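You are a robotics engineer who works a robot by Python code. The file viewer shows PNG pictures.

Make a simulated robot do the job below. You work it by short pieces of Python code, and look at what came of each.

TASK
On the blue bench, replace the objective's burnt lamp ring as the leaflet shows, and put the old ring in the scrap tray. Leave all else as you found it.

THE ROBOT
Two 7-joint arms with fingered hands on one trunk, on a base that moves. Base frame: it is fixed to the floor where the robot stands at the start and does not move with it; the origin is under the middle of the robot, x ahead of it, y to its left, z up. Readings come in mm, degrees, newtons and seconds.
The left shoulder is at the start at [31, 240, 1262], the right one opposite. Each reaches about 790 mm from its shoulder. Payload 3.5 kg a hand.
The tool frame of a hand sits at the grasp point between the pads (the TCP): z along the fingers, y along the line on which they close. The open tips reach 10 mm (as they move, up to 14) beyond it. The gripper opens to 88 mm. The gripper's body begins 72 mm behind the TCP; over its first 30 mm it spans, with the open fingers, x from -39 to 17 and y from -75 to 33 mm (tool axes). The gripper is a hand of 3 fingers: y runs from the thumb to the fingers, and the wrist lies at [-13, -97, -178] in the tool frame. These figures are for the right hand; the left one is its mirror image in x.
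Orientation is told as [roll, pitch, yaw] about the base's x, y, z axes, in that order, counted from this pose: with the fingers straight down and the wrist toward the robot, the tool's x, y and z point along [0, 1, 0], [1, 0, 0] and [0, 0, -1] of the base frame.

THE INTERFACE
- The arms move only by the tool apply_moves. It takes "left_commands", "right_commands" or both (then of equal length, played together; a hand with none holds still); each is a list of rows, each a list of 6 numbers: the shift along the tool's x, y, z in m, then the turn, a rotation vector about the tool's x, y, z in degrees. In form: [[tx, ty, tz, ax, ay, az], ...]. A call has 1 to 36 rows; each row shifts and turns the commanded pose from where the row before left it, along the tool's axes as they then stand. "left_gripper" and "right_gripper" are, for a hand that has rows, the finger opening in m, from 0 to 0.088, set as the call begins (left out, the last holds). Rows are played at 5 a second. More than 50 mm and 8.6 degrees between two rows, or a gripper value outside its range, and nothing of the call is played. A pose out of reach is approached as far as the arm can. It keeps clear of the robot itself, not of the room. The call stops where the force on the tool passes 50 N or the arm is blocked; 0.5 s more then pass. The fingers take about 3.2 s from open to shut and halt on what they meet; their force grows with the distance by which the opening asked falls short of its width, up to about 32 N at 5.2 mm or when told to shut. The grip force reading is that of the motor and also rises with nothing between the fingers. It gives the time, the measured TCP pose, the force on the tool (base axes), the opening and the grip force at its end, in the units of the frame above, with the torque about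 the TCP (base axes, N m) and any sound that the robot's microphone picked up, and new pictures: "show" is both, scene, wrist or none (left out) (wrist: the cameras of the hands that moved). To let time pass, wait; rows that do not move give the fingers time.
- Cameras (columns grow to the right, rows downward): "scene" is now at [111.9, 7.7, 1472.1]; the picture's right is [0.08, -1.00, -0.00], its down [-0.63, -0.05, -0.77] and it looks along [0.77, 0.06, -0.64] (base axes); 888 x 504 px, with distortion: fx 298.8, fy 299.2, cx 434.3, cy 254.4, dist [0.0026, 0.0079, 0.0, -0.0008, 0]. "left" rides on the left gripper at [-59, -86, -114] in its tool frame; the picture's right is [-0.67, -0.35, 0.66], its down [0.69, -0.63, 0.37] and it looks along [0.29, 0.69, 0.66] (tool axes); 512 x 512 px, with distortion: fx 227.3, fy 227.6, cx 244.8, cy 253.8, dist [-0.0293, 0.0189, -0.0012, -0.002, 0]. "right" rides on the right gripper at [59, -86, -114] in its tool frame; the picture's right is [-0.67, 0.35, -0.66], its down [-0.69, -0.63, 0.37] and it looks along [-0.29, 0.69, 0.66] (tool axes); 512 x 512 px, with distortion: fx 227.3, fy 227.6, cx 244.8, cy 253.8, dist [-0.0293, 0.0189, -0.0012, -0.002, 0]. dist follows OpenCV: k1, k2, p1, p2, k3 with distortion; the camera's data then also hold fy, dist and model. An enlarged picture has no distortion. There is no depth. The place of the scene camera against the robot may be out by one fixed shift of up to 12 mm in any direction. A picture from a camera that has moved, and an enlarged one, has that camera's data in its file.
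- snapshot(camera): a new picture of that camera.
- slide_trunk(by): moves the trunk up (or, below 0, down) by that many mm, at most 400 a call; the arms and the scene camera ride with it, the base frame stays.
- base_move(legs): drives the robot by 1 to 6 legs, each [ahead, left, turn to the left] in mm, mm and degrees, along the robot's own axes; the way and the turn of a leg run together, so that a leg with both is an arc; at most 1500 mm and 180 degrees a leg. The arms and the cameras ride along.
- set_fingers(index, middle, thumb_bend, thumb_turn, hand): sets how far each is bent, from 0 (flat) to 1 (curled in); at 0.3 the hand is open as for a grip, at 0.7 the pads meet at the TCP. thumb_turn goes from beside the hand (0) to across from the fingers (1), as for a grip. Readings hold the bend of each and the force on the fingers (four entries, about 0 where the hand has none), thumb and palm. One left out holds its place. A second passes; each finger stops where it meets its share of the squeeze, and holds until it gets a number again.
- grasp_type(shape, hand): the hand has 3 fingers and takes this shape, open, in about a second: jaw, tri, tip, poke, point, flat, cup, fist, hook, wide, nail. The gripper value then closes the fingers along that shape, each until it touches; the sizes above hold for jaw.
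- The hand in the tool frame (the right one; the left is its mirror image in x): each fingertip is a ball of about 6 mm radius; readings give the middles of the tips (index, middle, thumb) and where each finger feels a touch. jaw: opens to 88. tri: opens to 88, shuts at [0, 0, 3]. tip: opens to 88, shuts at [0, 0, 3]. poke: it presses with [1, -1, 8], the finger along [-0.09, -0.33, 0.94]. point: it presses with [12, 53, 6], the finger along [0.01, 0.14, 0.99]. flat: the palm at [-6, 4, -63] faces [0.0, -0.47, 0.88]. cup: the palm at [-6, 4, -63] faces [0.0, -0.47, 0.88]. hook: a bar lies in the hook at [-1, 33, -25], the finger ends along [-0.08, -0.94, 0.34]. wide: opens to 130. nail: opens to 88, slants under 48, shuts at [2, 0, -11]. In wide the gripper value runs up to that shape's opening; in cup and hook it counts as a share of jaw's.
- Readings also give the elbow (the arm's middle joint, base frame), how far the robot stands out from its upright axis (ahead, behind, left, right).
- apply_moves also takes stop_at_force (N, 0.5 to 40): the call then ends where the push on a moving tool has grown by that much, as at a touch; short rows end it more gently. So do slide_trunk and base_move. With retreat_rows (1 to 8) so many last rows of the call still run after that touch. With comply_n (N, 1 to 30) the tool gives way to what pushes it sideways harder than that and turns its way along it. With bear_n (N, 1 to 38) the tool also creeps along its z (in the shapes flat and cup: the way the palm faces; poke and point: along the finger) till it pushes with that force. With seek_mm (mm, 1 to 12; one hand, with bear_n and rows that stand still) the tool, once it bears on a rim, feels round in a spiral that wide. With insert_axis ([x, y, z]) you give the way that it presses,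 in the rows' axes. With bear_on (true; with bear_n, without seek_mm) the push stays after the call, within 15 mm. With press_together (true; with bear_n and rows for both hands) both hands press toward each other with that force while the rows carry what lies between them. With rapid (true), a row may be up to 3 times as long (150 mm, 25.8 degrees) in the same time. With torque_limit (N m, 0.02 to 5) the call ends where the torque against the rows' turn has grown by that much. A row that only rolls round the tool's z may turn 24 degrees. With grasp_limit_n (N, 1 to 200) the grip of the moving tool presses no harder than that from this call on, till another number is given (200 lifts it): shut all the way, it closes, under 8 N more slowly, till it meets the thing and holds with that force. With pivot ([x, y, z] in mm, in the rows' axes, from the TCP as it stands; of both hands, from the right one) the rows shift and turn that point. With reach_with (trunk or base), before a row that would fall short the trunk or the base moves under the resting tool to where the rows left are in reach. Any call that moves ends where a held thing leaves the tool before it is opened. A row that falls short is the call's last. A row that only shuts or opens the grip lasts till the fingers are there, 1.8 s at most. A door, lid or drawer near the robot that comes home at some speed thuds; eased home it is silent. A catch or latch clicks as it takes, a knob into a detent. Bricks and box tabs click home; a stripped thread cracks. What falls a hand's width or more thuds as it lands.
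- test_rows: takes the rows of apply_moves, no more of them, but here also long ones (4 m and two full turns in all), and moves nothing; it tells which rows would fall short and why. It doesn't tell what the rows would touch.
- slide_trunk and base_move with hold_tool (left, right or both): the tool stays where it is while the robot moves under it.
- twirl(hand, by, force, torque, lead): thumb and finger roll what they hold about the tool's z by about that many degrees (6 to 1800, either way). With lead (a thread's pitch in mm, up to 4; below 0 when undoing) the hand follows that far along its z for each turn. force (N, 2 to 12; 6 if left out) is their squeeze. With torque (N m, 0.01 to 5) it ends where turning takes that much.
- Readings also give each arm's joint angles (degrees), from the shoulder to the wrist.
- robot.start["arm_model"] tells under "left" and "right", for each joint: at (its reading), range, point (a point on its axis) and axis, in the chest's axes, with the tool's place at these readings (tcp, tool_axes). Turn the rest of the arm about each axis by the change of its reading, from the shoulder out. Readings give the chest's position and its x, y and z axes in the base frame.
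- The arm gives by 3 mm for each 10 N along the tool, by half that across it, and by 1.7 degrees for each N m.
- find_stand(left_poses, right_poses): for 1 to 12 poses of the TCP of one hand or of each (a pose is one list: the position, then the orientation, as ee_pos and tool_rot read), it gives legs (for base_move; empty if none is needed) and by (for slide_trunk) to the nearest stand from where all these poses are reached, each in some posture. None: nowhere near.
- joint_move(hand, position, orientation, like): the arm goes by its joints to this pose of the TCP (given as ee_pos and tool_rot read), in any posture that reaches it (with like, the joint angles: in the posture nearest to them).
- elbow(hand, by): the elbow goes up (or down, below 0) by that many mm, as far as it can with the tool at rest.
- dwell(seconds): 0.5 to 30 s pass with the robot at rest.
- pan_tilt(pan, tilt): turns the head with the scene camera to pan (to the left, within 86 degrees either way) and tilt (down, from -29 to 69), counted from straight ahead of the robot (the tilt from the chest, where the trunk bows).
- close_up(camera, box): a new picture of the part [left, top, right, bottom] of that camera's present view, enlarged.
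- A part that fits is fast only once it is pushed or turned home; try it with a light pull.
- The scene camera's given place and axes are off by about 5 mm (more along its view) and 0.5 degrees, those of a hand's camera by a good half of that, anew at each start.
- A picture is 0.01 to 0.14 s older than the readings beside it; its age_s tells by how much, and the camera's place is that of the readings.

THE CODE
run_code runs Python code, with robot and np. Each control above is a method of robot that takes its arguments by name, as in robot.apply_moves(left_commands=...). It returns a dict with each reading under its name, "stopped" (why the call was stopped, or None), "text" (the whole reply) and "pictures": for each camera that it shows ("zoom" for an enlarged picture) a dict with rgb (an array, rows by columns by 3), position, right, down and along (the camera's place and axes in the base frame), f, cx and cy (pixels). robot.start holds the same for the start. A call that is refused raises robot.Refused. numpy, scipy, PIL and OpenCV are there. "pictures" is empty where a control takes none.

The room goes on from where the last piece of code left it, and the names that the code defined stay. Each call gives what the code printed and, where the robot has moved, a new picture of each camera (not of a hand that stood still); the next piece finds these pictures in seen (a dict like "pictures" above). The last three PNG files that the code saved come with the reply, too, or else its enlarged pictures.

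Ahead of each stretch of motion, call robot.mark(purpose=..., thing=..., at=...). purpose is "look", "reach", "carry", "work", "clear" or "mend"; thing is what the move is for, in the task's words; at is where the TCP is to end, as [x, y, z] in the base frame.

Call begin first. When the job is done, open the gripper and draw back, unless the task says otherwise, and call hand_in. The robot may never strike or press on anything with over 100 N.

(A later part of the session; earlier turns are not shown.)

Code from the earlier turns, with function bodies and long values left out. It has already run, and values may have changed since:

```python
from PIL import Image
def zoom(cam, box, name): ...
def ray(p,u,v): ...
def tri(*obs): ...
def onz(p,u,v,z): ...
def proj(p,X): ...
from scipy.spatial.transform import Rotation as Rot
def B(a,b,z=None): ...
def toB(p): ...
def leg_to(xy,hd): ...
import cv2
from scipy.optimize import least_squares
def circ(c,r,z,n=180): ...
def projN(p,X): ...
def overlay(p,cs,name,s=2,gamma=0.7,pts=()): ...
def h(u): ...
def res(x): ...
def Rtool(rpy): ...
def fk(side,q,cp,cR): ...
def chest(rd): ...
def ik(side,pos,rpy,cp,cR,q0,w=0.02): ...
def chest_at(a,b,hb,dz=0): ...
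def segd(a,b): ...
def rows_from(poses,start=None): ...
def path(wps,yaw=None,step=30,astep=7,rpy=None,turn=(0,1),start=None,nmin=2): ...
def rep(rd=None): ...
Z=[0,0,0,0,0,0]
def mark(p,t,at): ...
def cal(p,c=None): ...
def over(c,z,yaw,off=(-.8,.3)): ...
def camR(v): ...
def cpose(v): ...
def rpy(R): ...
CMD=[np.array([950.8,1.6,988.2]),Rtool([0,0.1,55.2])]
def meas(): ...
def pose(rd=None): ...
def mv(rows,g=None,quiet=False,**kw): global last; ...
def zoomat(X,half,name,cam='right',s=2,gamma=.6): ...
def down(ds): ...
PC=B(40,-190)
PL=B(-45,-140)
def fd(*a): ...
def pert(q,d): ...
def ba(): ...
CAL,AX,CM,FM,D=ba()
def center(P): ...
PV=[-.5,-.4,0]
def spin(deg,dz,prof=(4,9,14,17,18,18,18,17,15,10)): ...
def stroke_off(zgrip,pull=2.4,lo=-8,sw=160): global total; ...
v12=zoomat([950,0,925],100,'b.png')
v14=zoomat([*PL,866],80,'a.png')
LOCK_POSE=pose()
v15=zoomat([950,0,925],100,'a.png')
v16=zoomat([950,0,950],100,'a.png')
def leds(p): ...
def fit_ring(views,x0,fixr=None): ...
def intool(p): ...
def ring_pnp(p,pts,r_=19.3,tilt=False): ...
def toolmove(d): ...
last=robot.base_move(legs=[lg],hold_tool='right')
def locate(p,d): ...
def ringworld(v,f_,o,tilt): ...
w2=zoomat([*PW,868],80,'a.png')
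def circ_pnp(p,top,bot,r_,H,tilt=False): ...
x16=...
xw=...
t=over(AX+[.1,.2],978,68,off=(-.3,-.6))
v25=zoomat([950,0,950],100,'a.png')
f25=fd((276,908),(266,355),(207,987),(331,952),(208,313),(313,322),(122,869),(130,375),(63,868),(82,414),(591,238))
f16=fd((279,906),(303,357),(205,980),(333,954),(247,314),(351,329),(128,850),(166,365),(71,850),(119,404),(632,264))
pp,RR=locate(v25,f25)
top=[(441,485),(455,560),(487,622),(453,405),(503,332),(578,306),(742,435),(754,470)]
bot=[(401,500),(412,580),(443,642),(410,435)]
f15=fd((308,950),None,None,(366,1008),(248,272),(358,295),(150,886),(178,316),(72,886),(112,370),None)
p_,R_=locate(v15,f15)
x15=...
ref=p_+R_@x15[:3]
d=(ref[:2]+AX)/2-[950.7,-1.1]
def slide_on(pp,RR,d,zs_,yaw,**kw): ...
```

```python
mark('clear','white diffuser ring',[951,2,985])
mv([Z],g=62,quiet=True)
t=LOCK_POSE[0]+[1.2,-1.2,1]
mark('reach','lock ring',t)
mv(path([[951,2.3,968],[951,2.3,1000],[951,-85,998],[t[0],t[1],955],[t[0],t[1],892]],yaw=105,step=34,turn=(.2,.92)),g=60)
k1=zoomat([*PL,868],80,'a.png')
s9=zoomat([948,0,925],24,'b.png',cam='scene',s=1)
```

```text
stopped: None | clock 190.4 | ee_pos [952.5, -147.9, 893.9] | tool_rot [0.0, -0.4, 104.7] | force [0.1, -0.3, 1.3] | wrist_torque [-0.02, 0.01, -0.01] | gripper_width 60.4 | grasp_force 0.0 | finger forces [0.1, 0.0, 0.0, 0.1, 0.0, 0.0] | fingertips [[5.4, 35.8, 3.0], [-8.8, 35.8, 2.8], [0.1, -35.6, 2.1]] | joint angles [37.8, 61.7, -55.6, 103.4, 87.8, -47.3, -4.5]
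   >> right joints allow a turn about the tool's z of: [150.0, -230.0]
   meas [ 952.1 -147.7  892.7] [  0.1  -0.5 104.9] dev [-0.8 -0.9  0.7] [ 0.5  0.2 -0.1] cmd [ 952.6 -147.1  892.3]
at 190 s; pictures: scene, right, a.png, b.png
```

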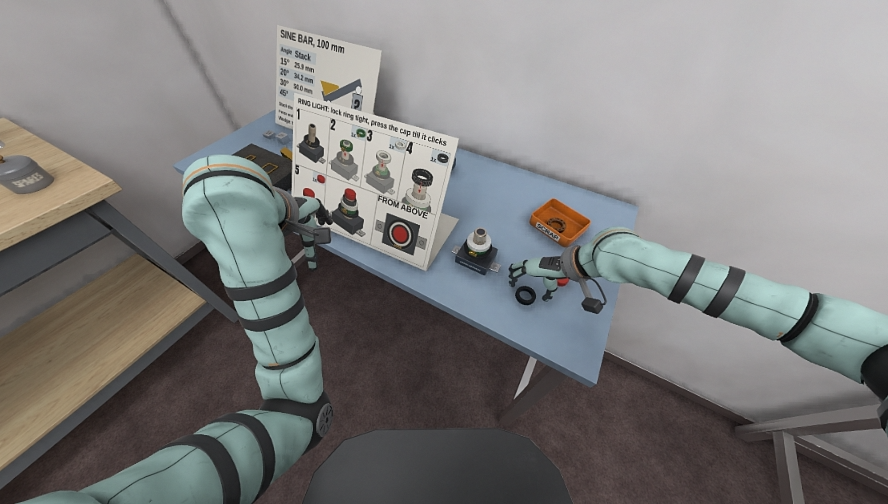

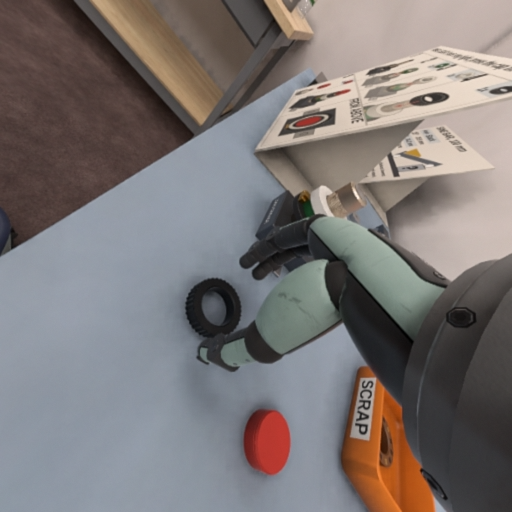

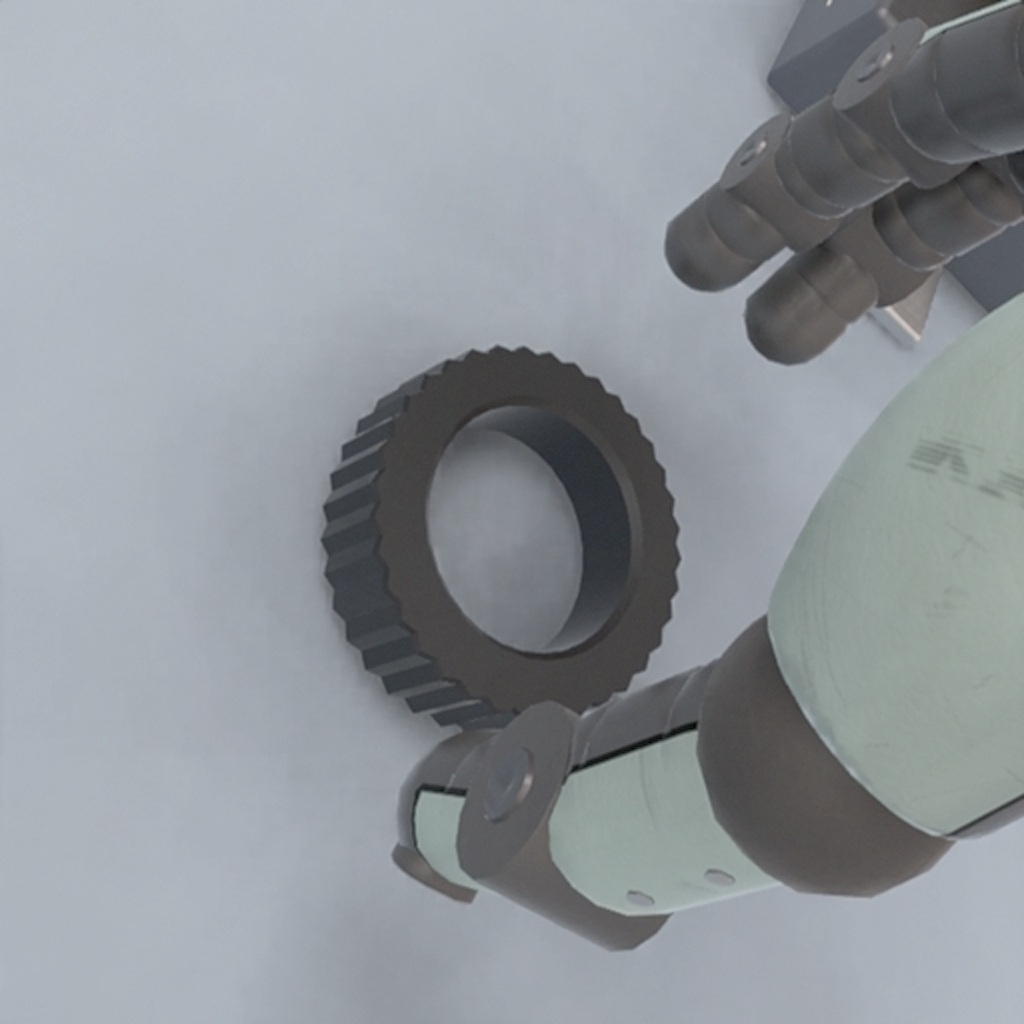

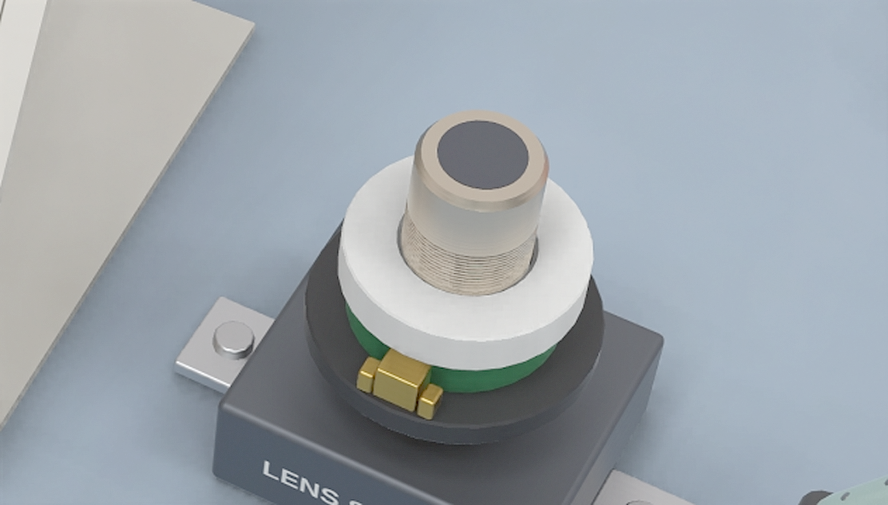

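```python
x14=circ_pnp(v14,[(466,346),(492,336),(519,333),(546,337),(574,344),(704,505),(710,537)],[(331,541),(335,578),(344,613),(358,646),(333,505),(340,471),(351,438)],21.7,10.8)
xk=circ_pnp(k1,[(474,351),(498,346),(524,346),(549,352),(575,364),(599,379),(620,398),(637,420),(653,444),(665,470),(675,499),(679,528),(680,559),(677,588),(672,616),(662,642),(646,668),(626,689),(376,517),(378,553),(387,589),(401,622)],[(322,541),(325,574),(333,607),(347,639),(366,668),(388,692),(323,508),(330,477),(342,447)],21.7,10.8)
c2=zoomat([*PC,868],55,None)
d=xk[:3]-[-.5,-.5,x14[2]+.3];print(d)
assert np.hypot(*d[:2])<4 and abs(d[2]-21)<3
CMD[1]=meas()[1]
mv(path([toolmove([d[0],d[1],9]),toolmove(d)],yaw=105,step=5),g=54,stop_at_force=3)
mv([Z],g=0,grasp_limit_n=15)
mark('carry','lock ring',[950.5,.3,946])
t=over(AX,978,150,off=(-.5,-1.3))
mv(path([[*CMD[0][:2],955],[951,-75,995],[t[0],t[1]-5,991],t],yaw=150,step=30,turn=(.1,.95)))
v27=zoomat([950,0,935],125,'a.png')
s10=zoomat([951,0,960],26,'b.png',cam='scene',s=1)
```

```text
[-0.9  0.1 -1.2  0.  -0. ] 0.11
[-0.2  2.  21.7  0.   0. ] 0.18
[ 0.3  2.5 22.6]
stopped: None | clock 192.1 | ee_pos [951.8, -143.8, 869.4] | tool_rot [-0.2, 0.0, 105.2] | force [0.7, 0.1, 0.8] | wrist_torque [0.03, 0.03, -0.02] | gripper_width 54.7 | grasp_force 0.0 | finger forces [0.3, 0.7, 0.0, 0.0, 0.0, 0.0] | fingertips [[5.1, 32.2, 3.5], [-8.8, 33.7, 3.3], [0.1, -34.5, 2.5]] | joint angles [36.9, 58.9, -56.6, 99.8, 86.5, -46.0, -7.3]
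   >> right_touch: [[9.4, 35.7, 9.4], [-6.3, 30.7, 9.4], -]
   >> right joints allow a turn about the tool's z of: [150.0, -230.0]
   meas [ 951.8 -143.4  869.1] [ -0.1   0.  105.3] dev [ 0.2  1.2 -0.6] [-0.  -0.2  0.3] cmd [ 951.6 -144.2  869.5]
stopped: None | clock 193.6 | ee_pos [951.5, -143.9, 869.5] | tool_rot [-0.1, 0.0, 105.2] | force [-0.8, 0.5, 1.6] | wrist_torque [0.02, 0.02, -0.03] | gripper_width 36.1 | grasp_force 10.7 | finger forces [8.1, 4.2, 0.0, 0.0, 11.4, 0.1] | fingertips [[5.4, 22.8, 3.0], [-8.5, 22.5, 2.2], [0.0, -25.3, 3.5]] | joint angles [36.8, 58.9, -56.6, 99.8, 86.5, -46.0, -7.3]
   >> right_mean force: [-0.16, 0.15, 1.4]
   >> right_touch: [[4.0, 20.1, 3.5], [-9.4, 19.5, 3.3], [-0.2, -23.4, 3.2]]
   >> right joints allow a turn about the tool's z of: [150.0, -230.0]
   meas [ 951.5 -143.5  869.2] [ -0.1   0.1 105.3] dev [-0.1  0.7 -0.2] [-0.  -0.1  0.2] cmd [ 951.6 -143.9  869.4]
stopped: None | clock 196.1 | ee_pos [948.9, 1.5, 979.3] | tool_rot [0.2, 0.2, 149.7] | force [-0.2, 0.0, 0.1] | wrist_torque [-0.01, -0.02, -0.03] | gripper_width 36.1 | grasp_force 10.4 | finger forces [5.5, 4.0, 0.1, 0.0, 9.3, 0.0] | fingertips [[5.4, 22.8, 3.0], [-10.3, 22.9, 2.8], [0.0, -26.9, 2.0]] | joint angles [67.7, 32.6, -56.2, 55.7, 132.5, -91.3, -48.5]
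   >> right_touch: [[4.3, 18.6, 3.1], [-8.9, 19.1, 3.8], [-0.5, -22.7, 2.2]]
   >> right joints allow a turn about the tool's z of: [200.0, -30.0]
   meas [948.4   0.4 977. ] [  0.2   0.2 149.7] dev [-0.8 -0.1 -1. ] [-0.3 -0.1 -0.3] cmd [948.9   0.5 977.7]
at 196 s; pictures: scene, right, a.png, b.png
```

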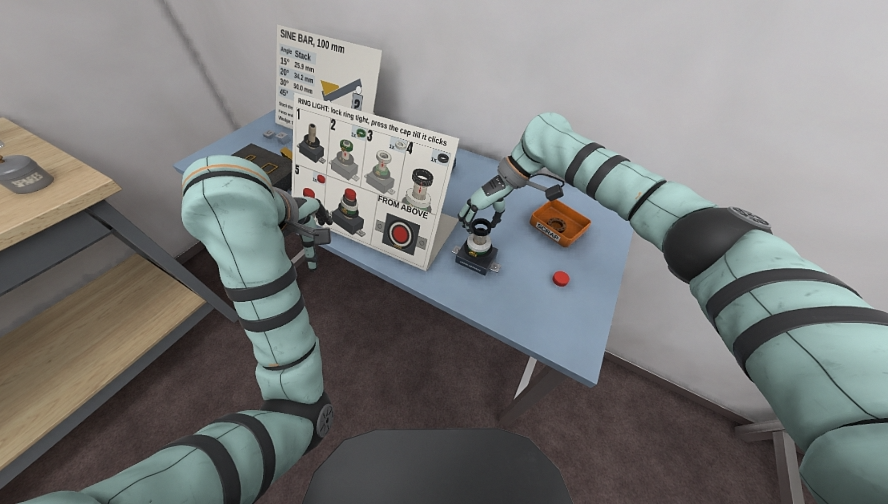

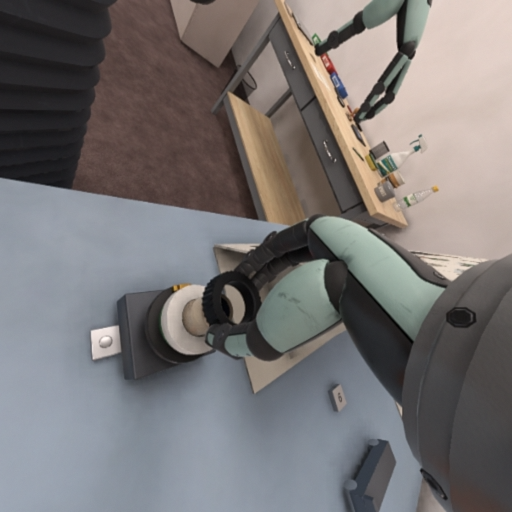

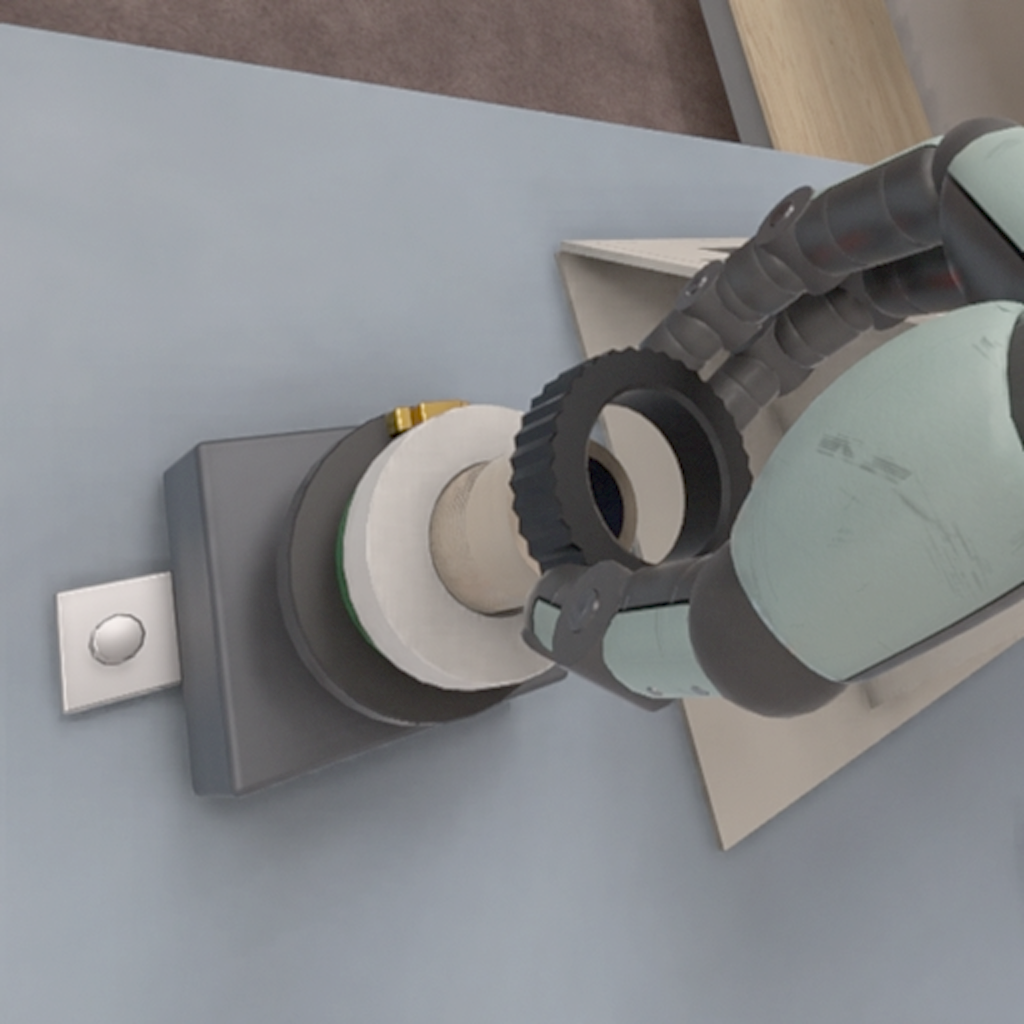

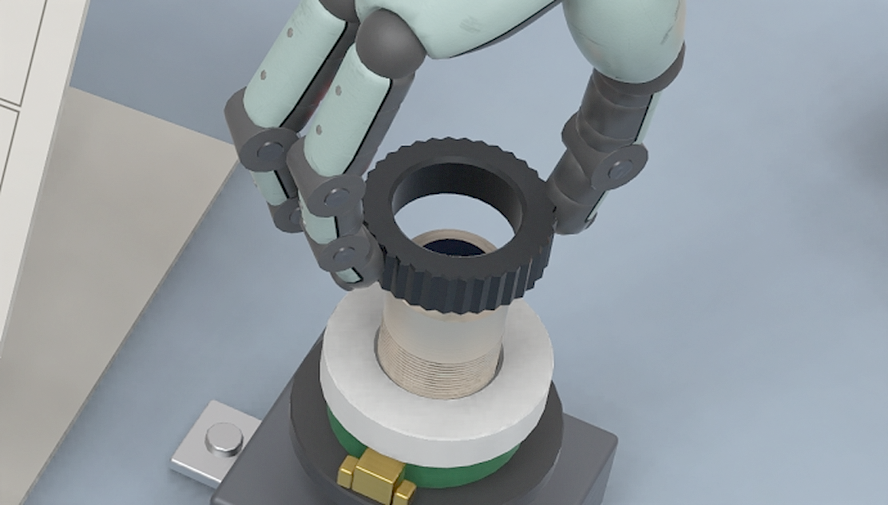

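```python
k2=zoomat(CMD[0]-[0,0,5],55,'a.png',gamma=.45)
f27=fd((117,639),None,(57,592),(64,713),None,None,(198,443),None,(164,475),None,(725,850))
pp,RR=locate(v27,f27);print(pp,rpy(RR))
l9=zoom('left',[425,0,512,110],'c.png')
```

```text
[947.9   2.6 978. ] [  0.2   0.2 149.7]
at 196 s; pictures: a.png, c.png
```

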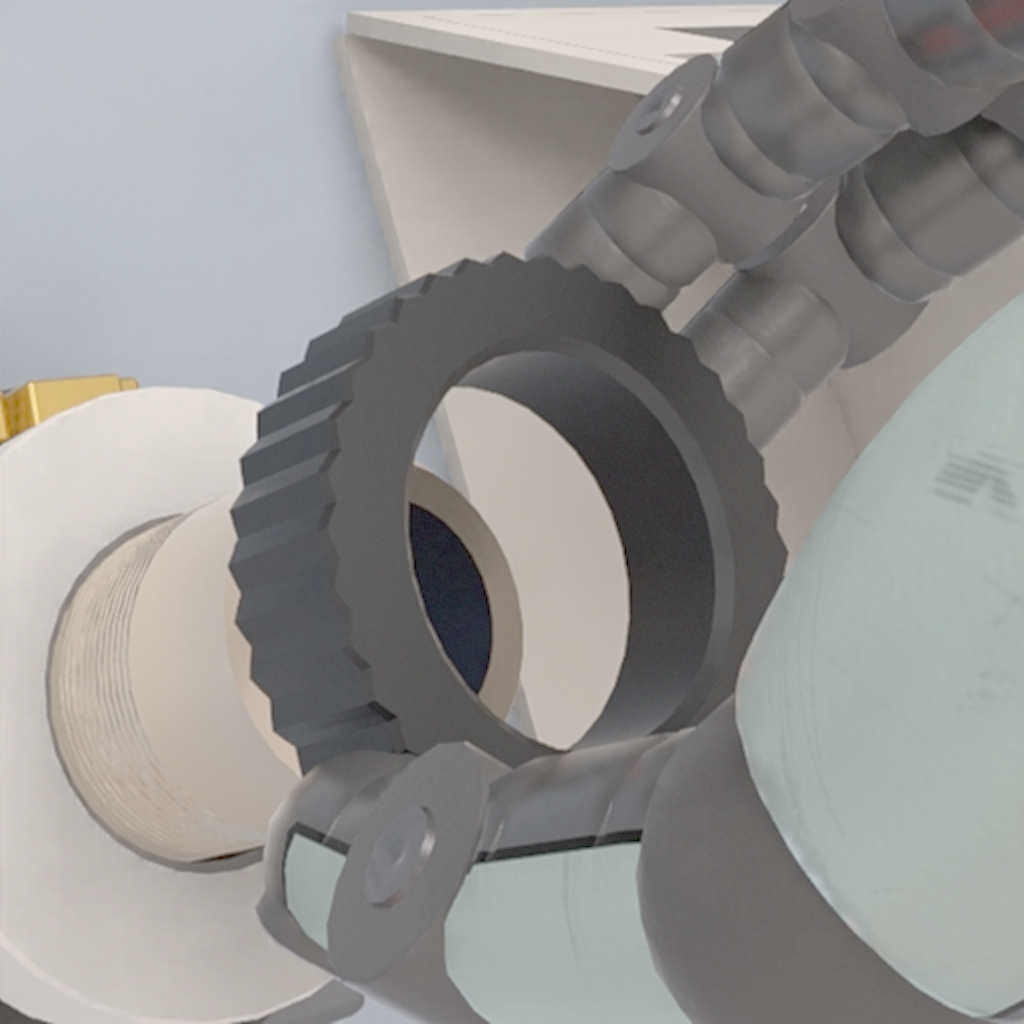

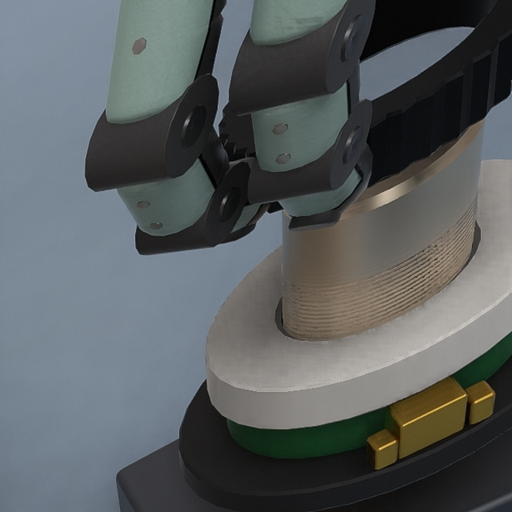

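```python
top=[(465,258),(504,252),(544,255),(583,264),(621,283),(657,308),(690,338),(719,374),(743,414),(763,459),(778,504),(788,553),(323,470),(323,528),(331,587),(346,648),(368,704)]
bot=[(308,342),(279,375),(257,414),(240,461),(231,513),(228,568),(235,623),(249,680),(272,731)]
for tl in(False,True):
    x=circ_pnp(k2,top,bot,21.7,10.8,tl);print(pp+RR@x[:3])
# reference: ring on the thread in v12
f12=fd(None,None,None,None,None,None,(127,401),None,(73,449),None,(796,1005));p_,R_=locate(v12,f12)
x12=circ_pnp(v12,[(572,351),(593,347),(616,349),(496,466),(495,499),(499,533),(507,566)],[(460,431),(450,456),(445,485),(443,514),(446,545),(453,576),(465,604)],21.7,10.8);print('ref',p_,p_+R_@x12[:3])
# lens in k2, tool frame
xl=circ_pnp(k2,[(412,503),(450,527),(478,570),(492,625),(488,668),(478,693)],[],CM['lens'][1],0)
q=intool(k2);P=np.array([onz(q,*h(u),pp[2]-962.2) for u in [(412,503),(450,527),(478,570),(492,625),(488,668),(478,693)]])
print('lens in tool',least_squares(lambda c:np.hypot(*(P[:,:2]-c).T)-CM['lens'][1],[0,0]).x,'axis in tool',RR.T@(np.r_[AX,962]-pp))
```

```text
[-0.4 -1.  -2.8  0.   0. ] 0.17
[948.9   2.5 980.8]
[ 0.1 -2.5 -4.7  0.7  1.5] 0.07
[949.9   1.3 982.7]
[ 0.6 -2.9 -5.   0.   0. ] 0.2
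ref [949.2   1.7 949.6] [951.5  -0.3 954.6]
[  55.5  -75.5 -116.3    0.    -0. ] 0.0
lens in tool [ 0.7 -3.9] axis in tool [ 0.6 -3.5 16. ]
at 196 s; pictures: none, as the robot has not moved
```

```python
s11=zoomat([951,0,958],20,'b.png',cam='scene',s=2,gamma=.5)
```

```text
at 196 s; pictures: b.png
```

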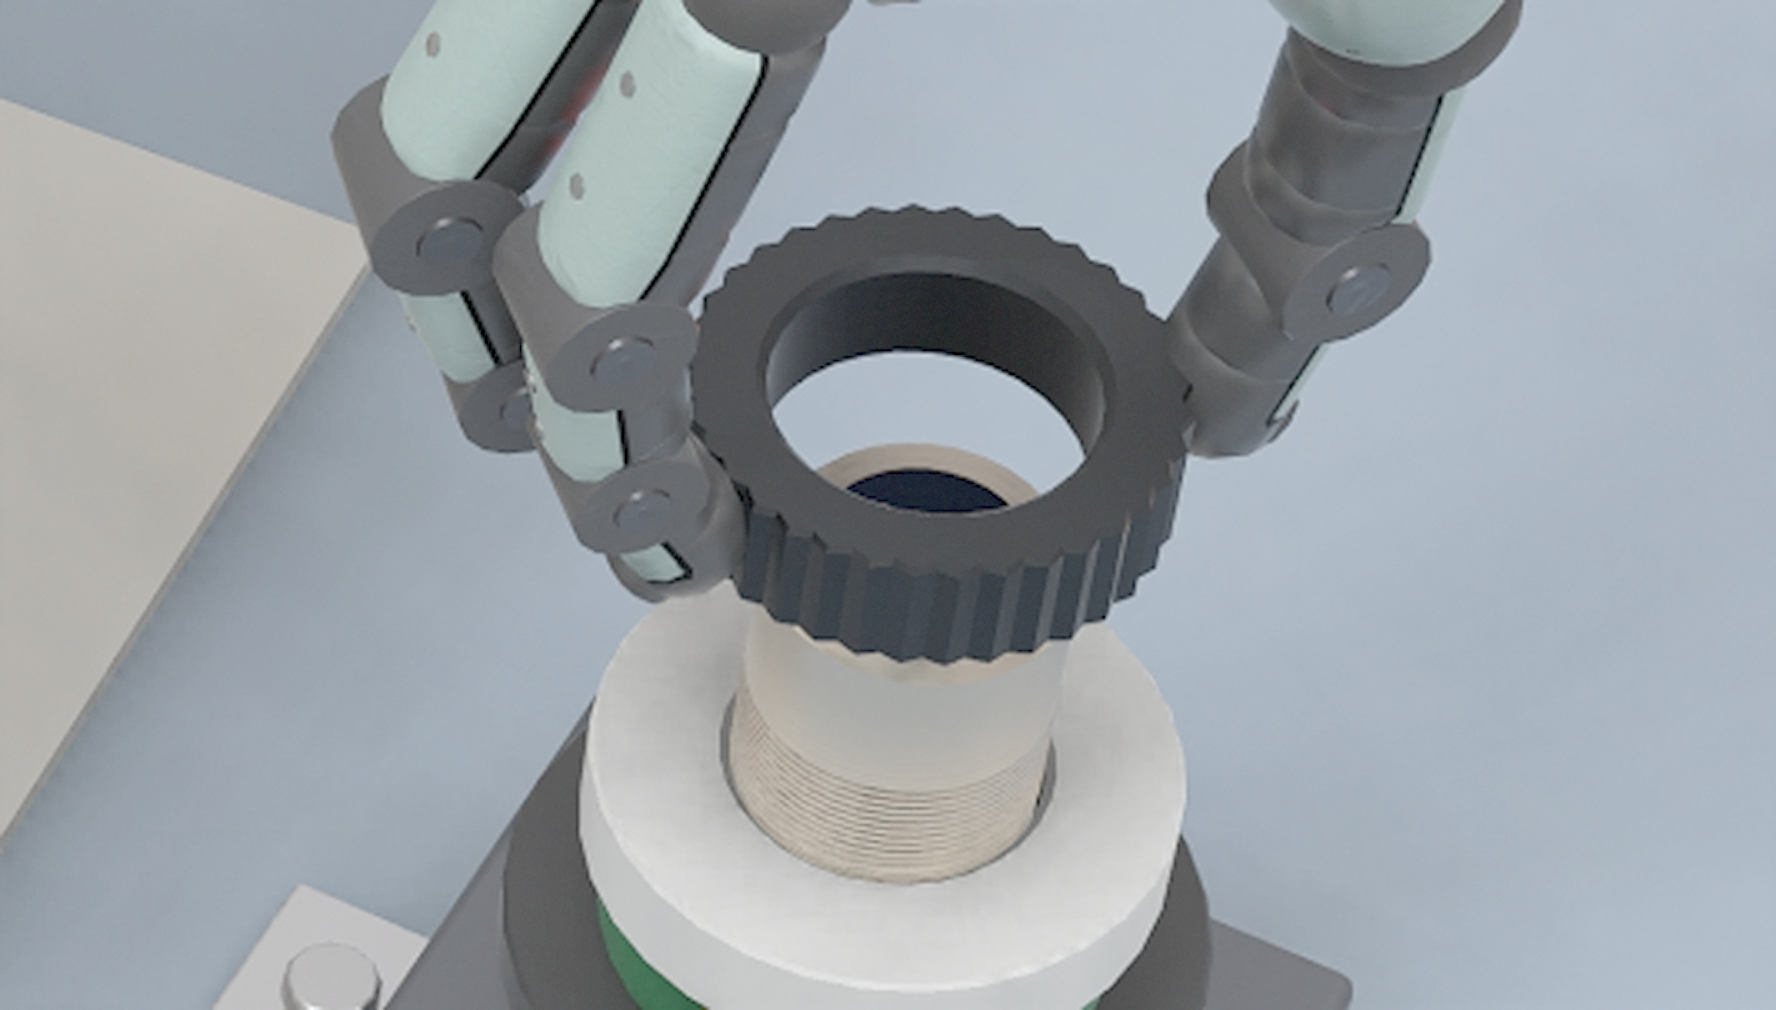

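```python
def worldcam(p,pp,RR):
    q=intool(p);q['position']=pp+RR@q['position']
    for k in('right','down','along'):q[k]=RR@q[k]
    return q
def cres(q,pts,c,n,r_):
    o=[]
    for u in pts:
        a,d=ray(q,*h(u));X=a+d*((c-a)@n)/(d@n);o.append(np.linalg.norm(X-c)-r_)
    return o
st=[(761,244),(794,226),(831,213),(872,205),(916,204),(957,206),(999,213),(1040,226),(1077,243),(1111,265),(1139,290),(731,267),(706,296),(909,577),(959,579),(1006,576),(1049,568),(863,566)]
sbt=[(855,653),(899,663),(945,665),(991,662),(1034,654),(1072,641),(1105,621),(811,640),(775,621)]
qh=worldcam(k2,pp,RR);ez=np.array([0,0,1.])
def res(x):
    q=dict(s11);q['position']=s11['position']+x[:3];c=x[3:6];n=Rot.from_rotvec([x[6],x[7],0],degrees=True).apply(ez)
    o=cres(q,[(730,750),(760,825),(830,873),(895,883),(970,865),(1030,810),(1046,765)],np.r_[AX,932.8],ez,x[10])
    o+=cres(q,[(848,490),(880,473),(920,468),(965,478),(1007,505)],np.r_[AX,962.2],ez,CM['lens'][1])
    o+=cres(q,[(587,750),(620,865),(720,950),(880,989),(1040,960),(1150,875),(1186,780),(1150,670),(630,635)],np.r_[AX,933],ez,26.7)
    o+=list((proj(q,FM['sL'])-h((332,982)))/6)
    o+=cres(q,st,c,n,x[8])+cres(q,sbt,c-n*x[9],n,x[8])+cres(qh,top,c,n,x[8])+cres(qh,bot,c-n*x[9],n,x[8])
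    return o+list(x[:3]/60)
s=least_squares(res,[0,0,0,950,0,981,0,0,21.7,10.8,14]);print(s.x.round(2).tolist(),np.std(s.fun));LK=s.x
print('in tool',RR.T@(LK[3:6]-pp))
```

```text
[4.97, 6.19, -1.83, 949.36, 1.38, 982.32, -0.47, -1.19, 21.54, 11.12, 13.92] 0.2682731393045293
in tool [ 0.3 -1.9 -4.4]
at 196 s; pictures: none, as the robot has not moved
```

```python
mark('carry','lock ring',[949,1.5,943])
slide_on(pp,RR,np.array([1.05,-1.05]),[976,973,970.5,968,965.5,962.5,959,955,951,948,946,944.5,943,941.5,940,938.5],150,stop_at_force=4)
v28=zoomat([950,0,925],110,'a.png')
s12=zoomat([951,0,935],22,'b.png',cam='scene',s=1)
l9=zoom('left',[425,0,512,110],'c.png')
```

```text
stopped: stopped in row 14 (right hand): the force on the tool changed by as much as was asked; the commanded pose now lies on the row's line, as far along as the tool got | clock 199.4 | ee_pos [949.6, 0.8, 944.9] | tool_rot [0.2, 0.2, 150.2] | force [-1.1, 0.8, -0.3] | wrist_torque [0.0, 0.04, 0.0] | gripper_width 36.5 | grasp_force 14.8 | finger forces [8.6, 5.0, 0.0, 0.0, 12.1, 0.0] | fingertips [[5.4, 22.8, 3.0], [-9.2, 23.0, 2.9], [0.0, -26.9, 2.0]] | joint angles [65.4, 29.7, -55.6, 50.8, 130.4, -90.2, -53.5]
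   >> right_touch: [[4.7, 19.7, 2.6], [-8.6, 19.4, 2.7], [-1.4, -23.3, 1.6]]
   >> right joints allow a turn about the tool's z of: [170.0, -20.0]
   >> stopped in row 14 (right hand): the force on the tool changed by as much as was asked; the commanded pose now lies on the row's line, as far along as the tool got
   meas [949.3   0.8 944.9] [  0.1   0.2 150.1] dev [ 0.4 -0.8  6.4] [-0.2 -0.1  0.1] cmd [949.3   0.8 944.9]
at 199 s; pictures: scene, right, a.png, b.png, c.png
```

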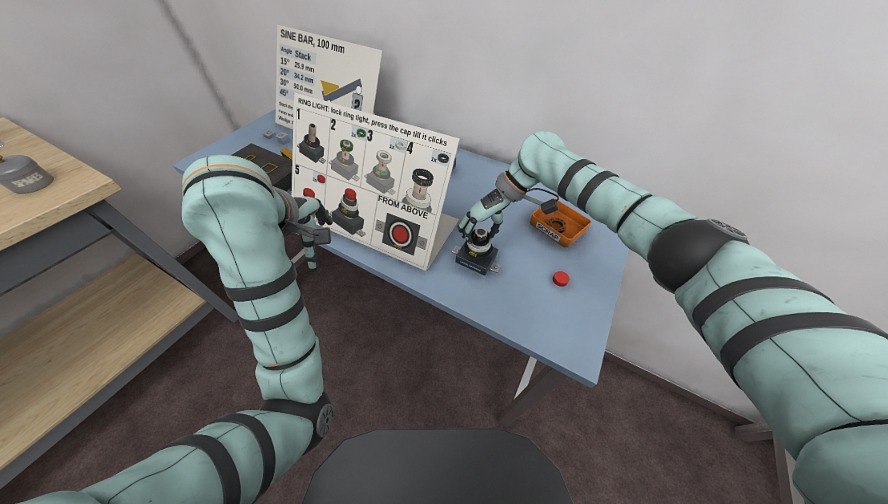

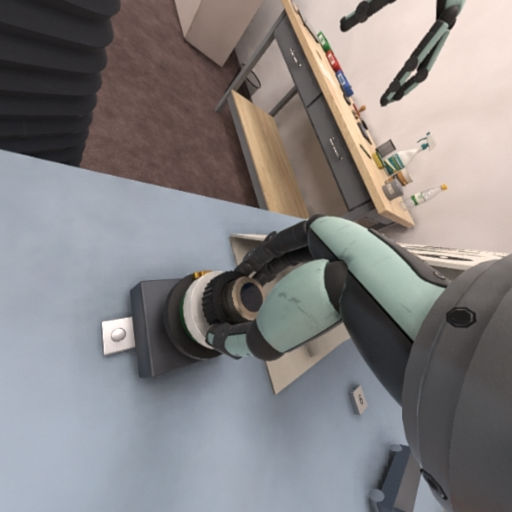

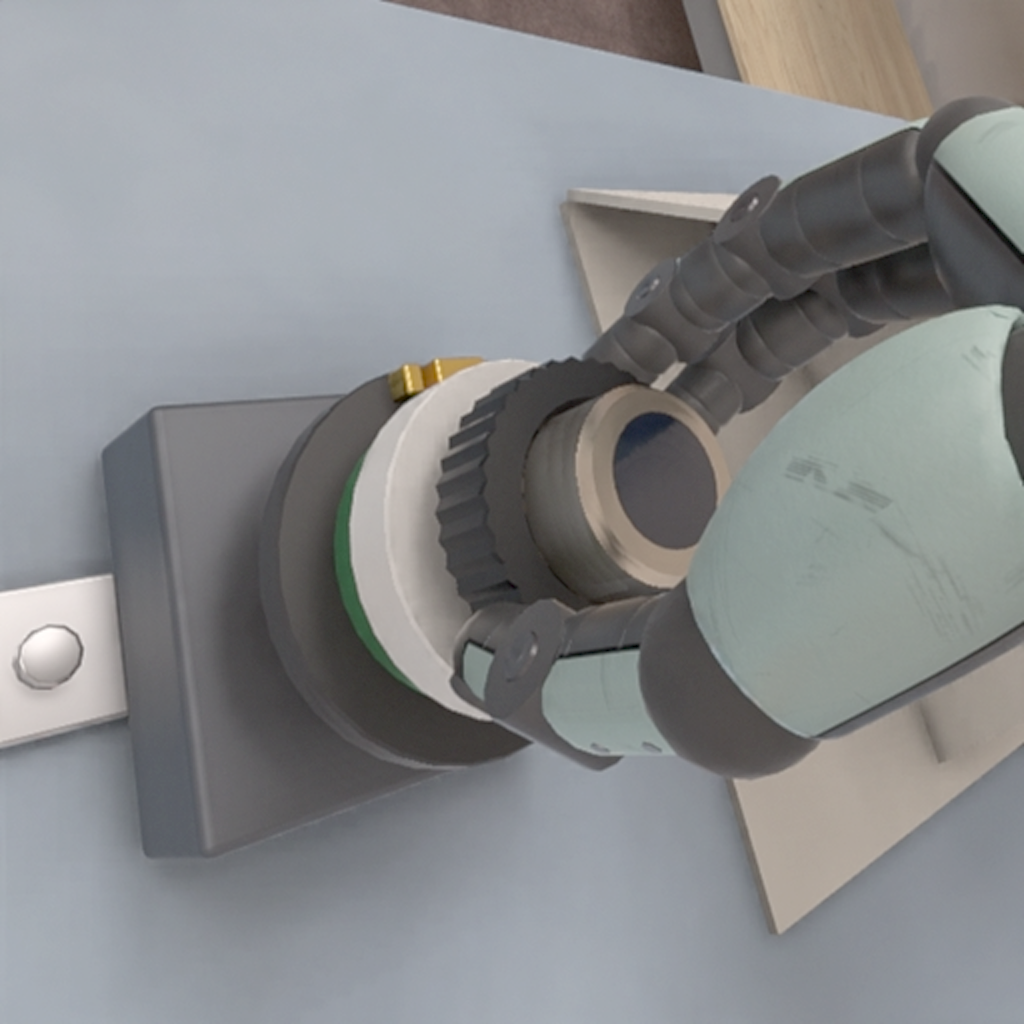

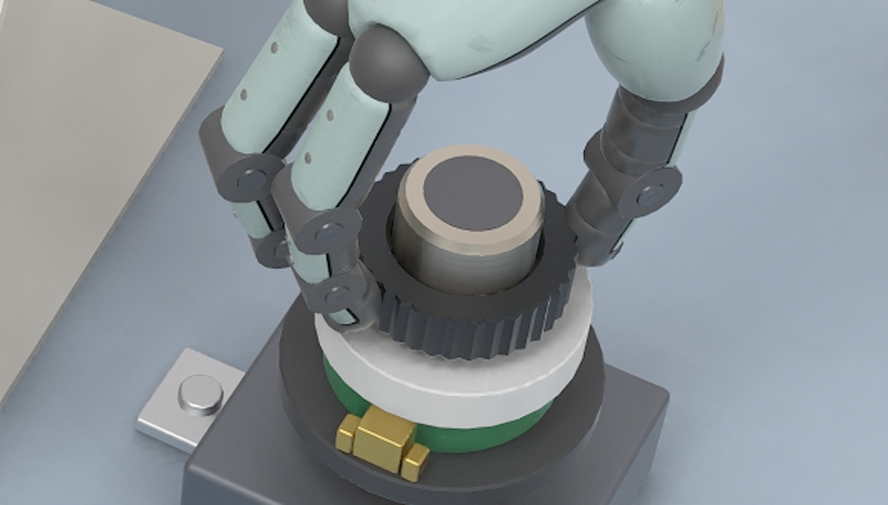

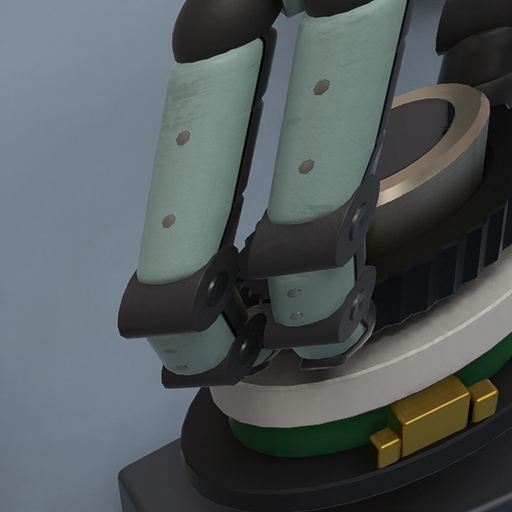

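```python
CMD[0]=np.array([949.1,1.2,944.9])
mark('work','lock ring',[952,0,943])
rows=spin(153,.4,prof=(4,10,16,19,20,20,20,19,15,10,4))
rows[0][2]+=.0008;rows[1][2]+=.0007
mv(rows+[Z,Z],pivot=[.1,-1.7,0],torque_limit=0.3)
v29=zoomat([950,0,925],100,'a.png')
l9=zoom('left',[425,0,512,110],'c.png')
```

```text
stopped: None | clock 202.3 | ee_pos [952.4, 1.7, 945.0] | tool_rot [0.1, -0.3, -2.9] | force [-1.0, 4.6, 1.8] | wrist_torque [0.0, 0.03, 0.03] | gripper_width 36.1 | grasp_force 14.9 | finger forces [9.2, 4.6, 0.1, 0.1, 14.0, 0.0] | fingertips [[5.4, 22.8, 3.0], [-9.5, 22.1, 3.0], [2.4, -27.7, 1.8]] | joint angles [61.1, 21.6, -59.0, 77.4, 71.9, -129.9, 152.6]
   >> right_mean force: [0.44, 4.92, 1.29]
   >> right_touch: [[3.3, 20.4, 3.0], [-8.9, 18.4, 3.1], [1.2, -23.5, 1.8]]
   >> right joints allow a turn about the tool's z of: [20.0, -170.0]
   meas [952.7  -0.3 944.3] [ 0.1 -0.2 -3. ] dev [ 0.5 -0.4  1.3] [ 0.3 -0.1 -0. ] cmd [952.2   0.1 943. ]
at 202 s; pictures: scene, right, a.png, c.png
```

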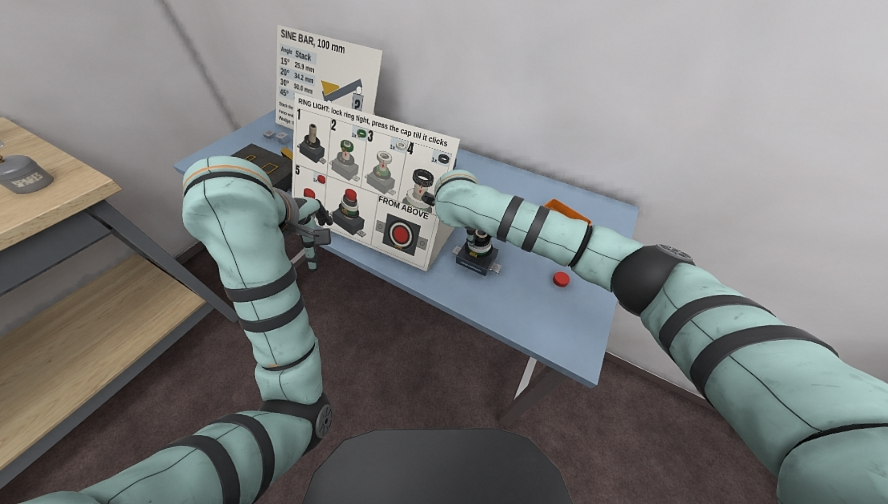

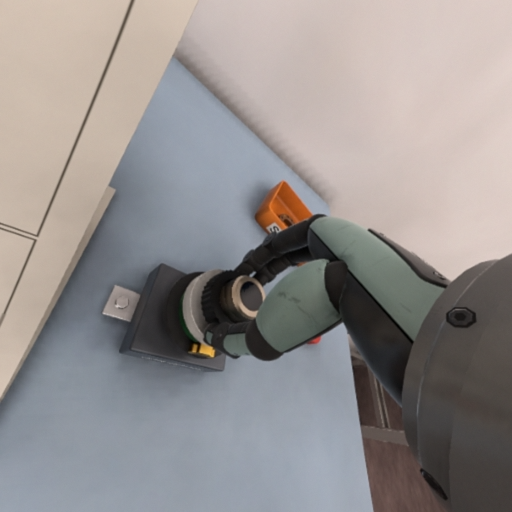

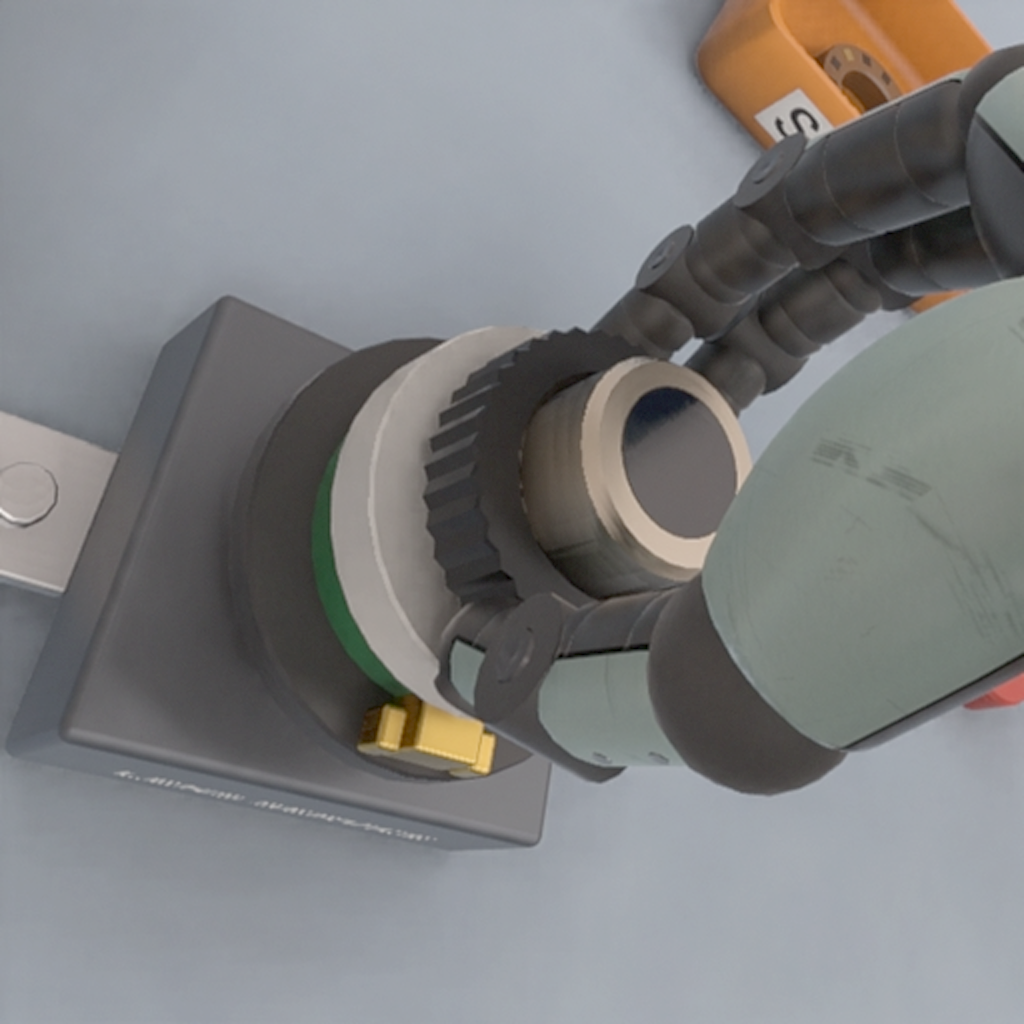

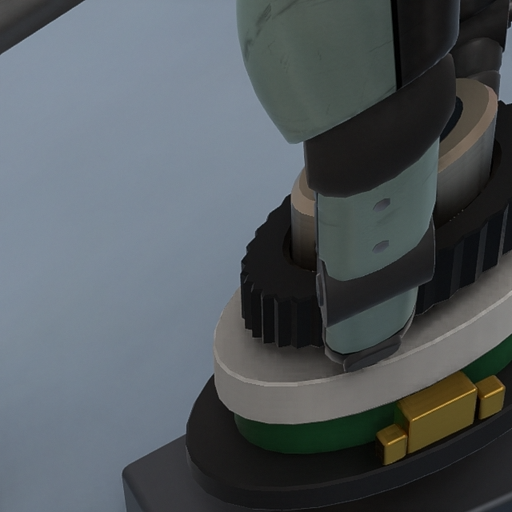

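```python
gaps=[l9];tot_on=153
def stroke_on(zgrip,push=1.2,hi=152,sw=157,grip=15,tq=.25,prof=(7,15,20,21,21,21,20,17,11,4)):
    global tot_on
    mark('work','lock ring',over(AX,zgrip-push,hi-sw,off=PV[:2]))
    mv([Z],g=49,quiet=True)
    p0,Ra=pose();y0=rpy(Ra)[2];c0=p0+Ra@PV;r0=rpy(Ra)
    w=np.array((9,19,23,23,23,23,19,13,6),float);w=np.cumsum(w)/w.sum();ps=[]
    for a in w:
        Rk=Rtool([r0[0]*(1-a),r0[1]*(1-a),y0+a*(hi-y0)]);ps.append((c0+a*(np.r_[AX,zgrip]-c0)-Rk@PV,Rk))
    rows=rows_from(ps)
    try: mv(rows,quiet=True)
    except robot.Refused as e:
        print('refused',e);rows=spin(y0-hi,p0[2]-zgrip,prof=(9,19,23,23,23,23,19,12,7))
        Rl=Ra@Rot.from_euler('z',sum(r_[5] for r_ in rows[:-1]),degrees=True).as_matrix()
        dd=Rl.T@np.r_[AX-c0[:2],0]/1000;rows[-1][0]+=float(dd[0]);rows[-1][1]+=float(dd[1])
        mv(rows,pivot=PV,quiet=True)
    assert not last['stopped'],last['stopped']
    mv([Z],g=0,grasp_limit_n=grip,quiet=True);print('grip',last['right_force'],last['right_ee_pos'])
    mv(spin(sw,push,prof=prof),pivot=PV,torque_limit=tq);tot_on+=hi-last['right_tool_rot'][2];print('total',tot_on)
    gaps.append(robot.close_up(camera='left',box=[425,0,512,110])['pictures']['zoom'])
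for i in range(2):
    stroke_on(945.5-.3*i,push=1.8)
    if last['stopped']:break
def showgaps(ix):
    im=np.hstack([gaps[i]['rgb'][200:480,190:370] for i in ix]);im=cv2.resize(im,None,fx=2,fy=2,interpolation=cv2.INTER_CUBIC)
    Image.fromarray((255*(im/255.)**.6).astype(np.uint8)).save('c.png')
showgaps(range(len(gaps)))
v30=zoomat([950,0,925],100,'a.png')
```

```text
grip [0.5, 1.2, 0.6] [951.1, -0.6, 943.5]
stopped: None | clock 209.9 | ee_pos [951.9, 1.6, 945.2] | tool_rot [0.1, 0.3, -4.6] | force [0.6, -0.2, 1.7] | wrist_torque [0.0, 0.02, 0.05] | gripper_width 35.7 | grasp_force 14.9 | finger forces [9.5, 4.7, 0.0, 0.1, 13.8, 0.1] | fingertips [[6.8, 23.4, 2.7], [-10.5, 23.5, 3.2], [0.6, -25.0, 1.8]] | joint angles [64.9, 22.9, -64.4, 76.2, 76.7, -127.3, 155.9]
   >> right_touch: [[4.8, 20.1, 2.6], [-8.3, 19.2, 2.8], [1.4, -22.4, 2.4]]
   >> right joints allow a turn about the tool's z of: [50.0, -170.0]
   meas [951.3   1.8 944.5] [ 0.1  0.2 -4.6] dev [-0.5  0.6  1.2] [0.  0.1 0.2] cmd [951.6   1.4 943.7]
total 309.6
grip [-0.4, 1.2, 0.4] [951.0, -1.0, 944.0]
stopped: None | clock 218.0 | ee_pos [952.4, 0.7, 942.7] | tool_rot [0.2, -0.1, -5.1] | force [0.6, 2.2, 2.7] | wrist_torque [0.01, -0.02, 0.0] | gripper_width 35.1 | grasp_force 14.6 | finger forces [10.1, 4.3, 0.0, 0.1, 14.6, 0.0] | fingertips [[6.3, 24.4, 3.0], [-10.8, 22.9, 2.9], [1.0, -24.7, 1.5]] | joint angles [68.7, 24.4, -71.0, 76.2, 80.3, -123.5, 158.1]
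   >> right_touch: [[6.2, 20.7, 4.4], [-7.7, 20.5, 3.4], [1.1, -20.7, 2.2]]
   >> right joints allow a turn about the tool's z of: [10.0, -170.0]
   meas [950.9   0.5 943.5] [ 0.1 -0.1 -5.2] dev [-0.7  0.1  1.2] [ 0.  -0.  -0.1] cmd [951.7   0.3 942.3]
total 466.70000000000005
at 218 s; pictures: scene, c.png, a.png
```

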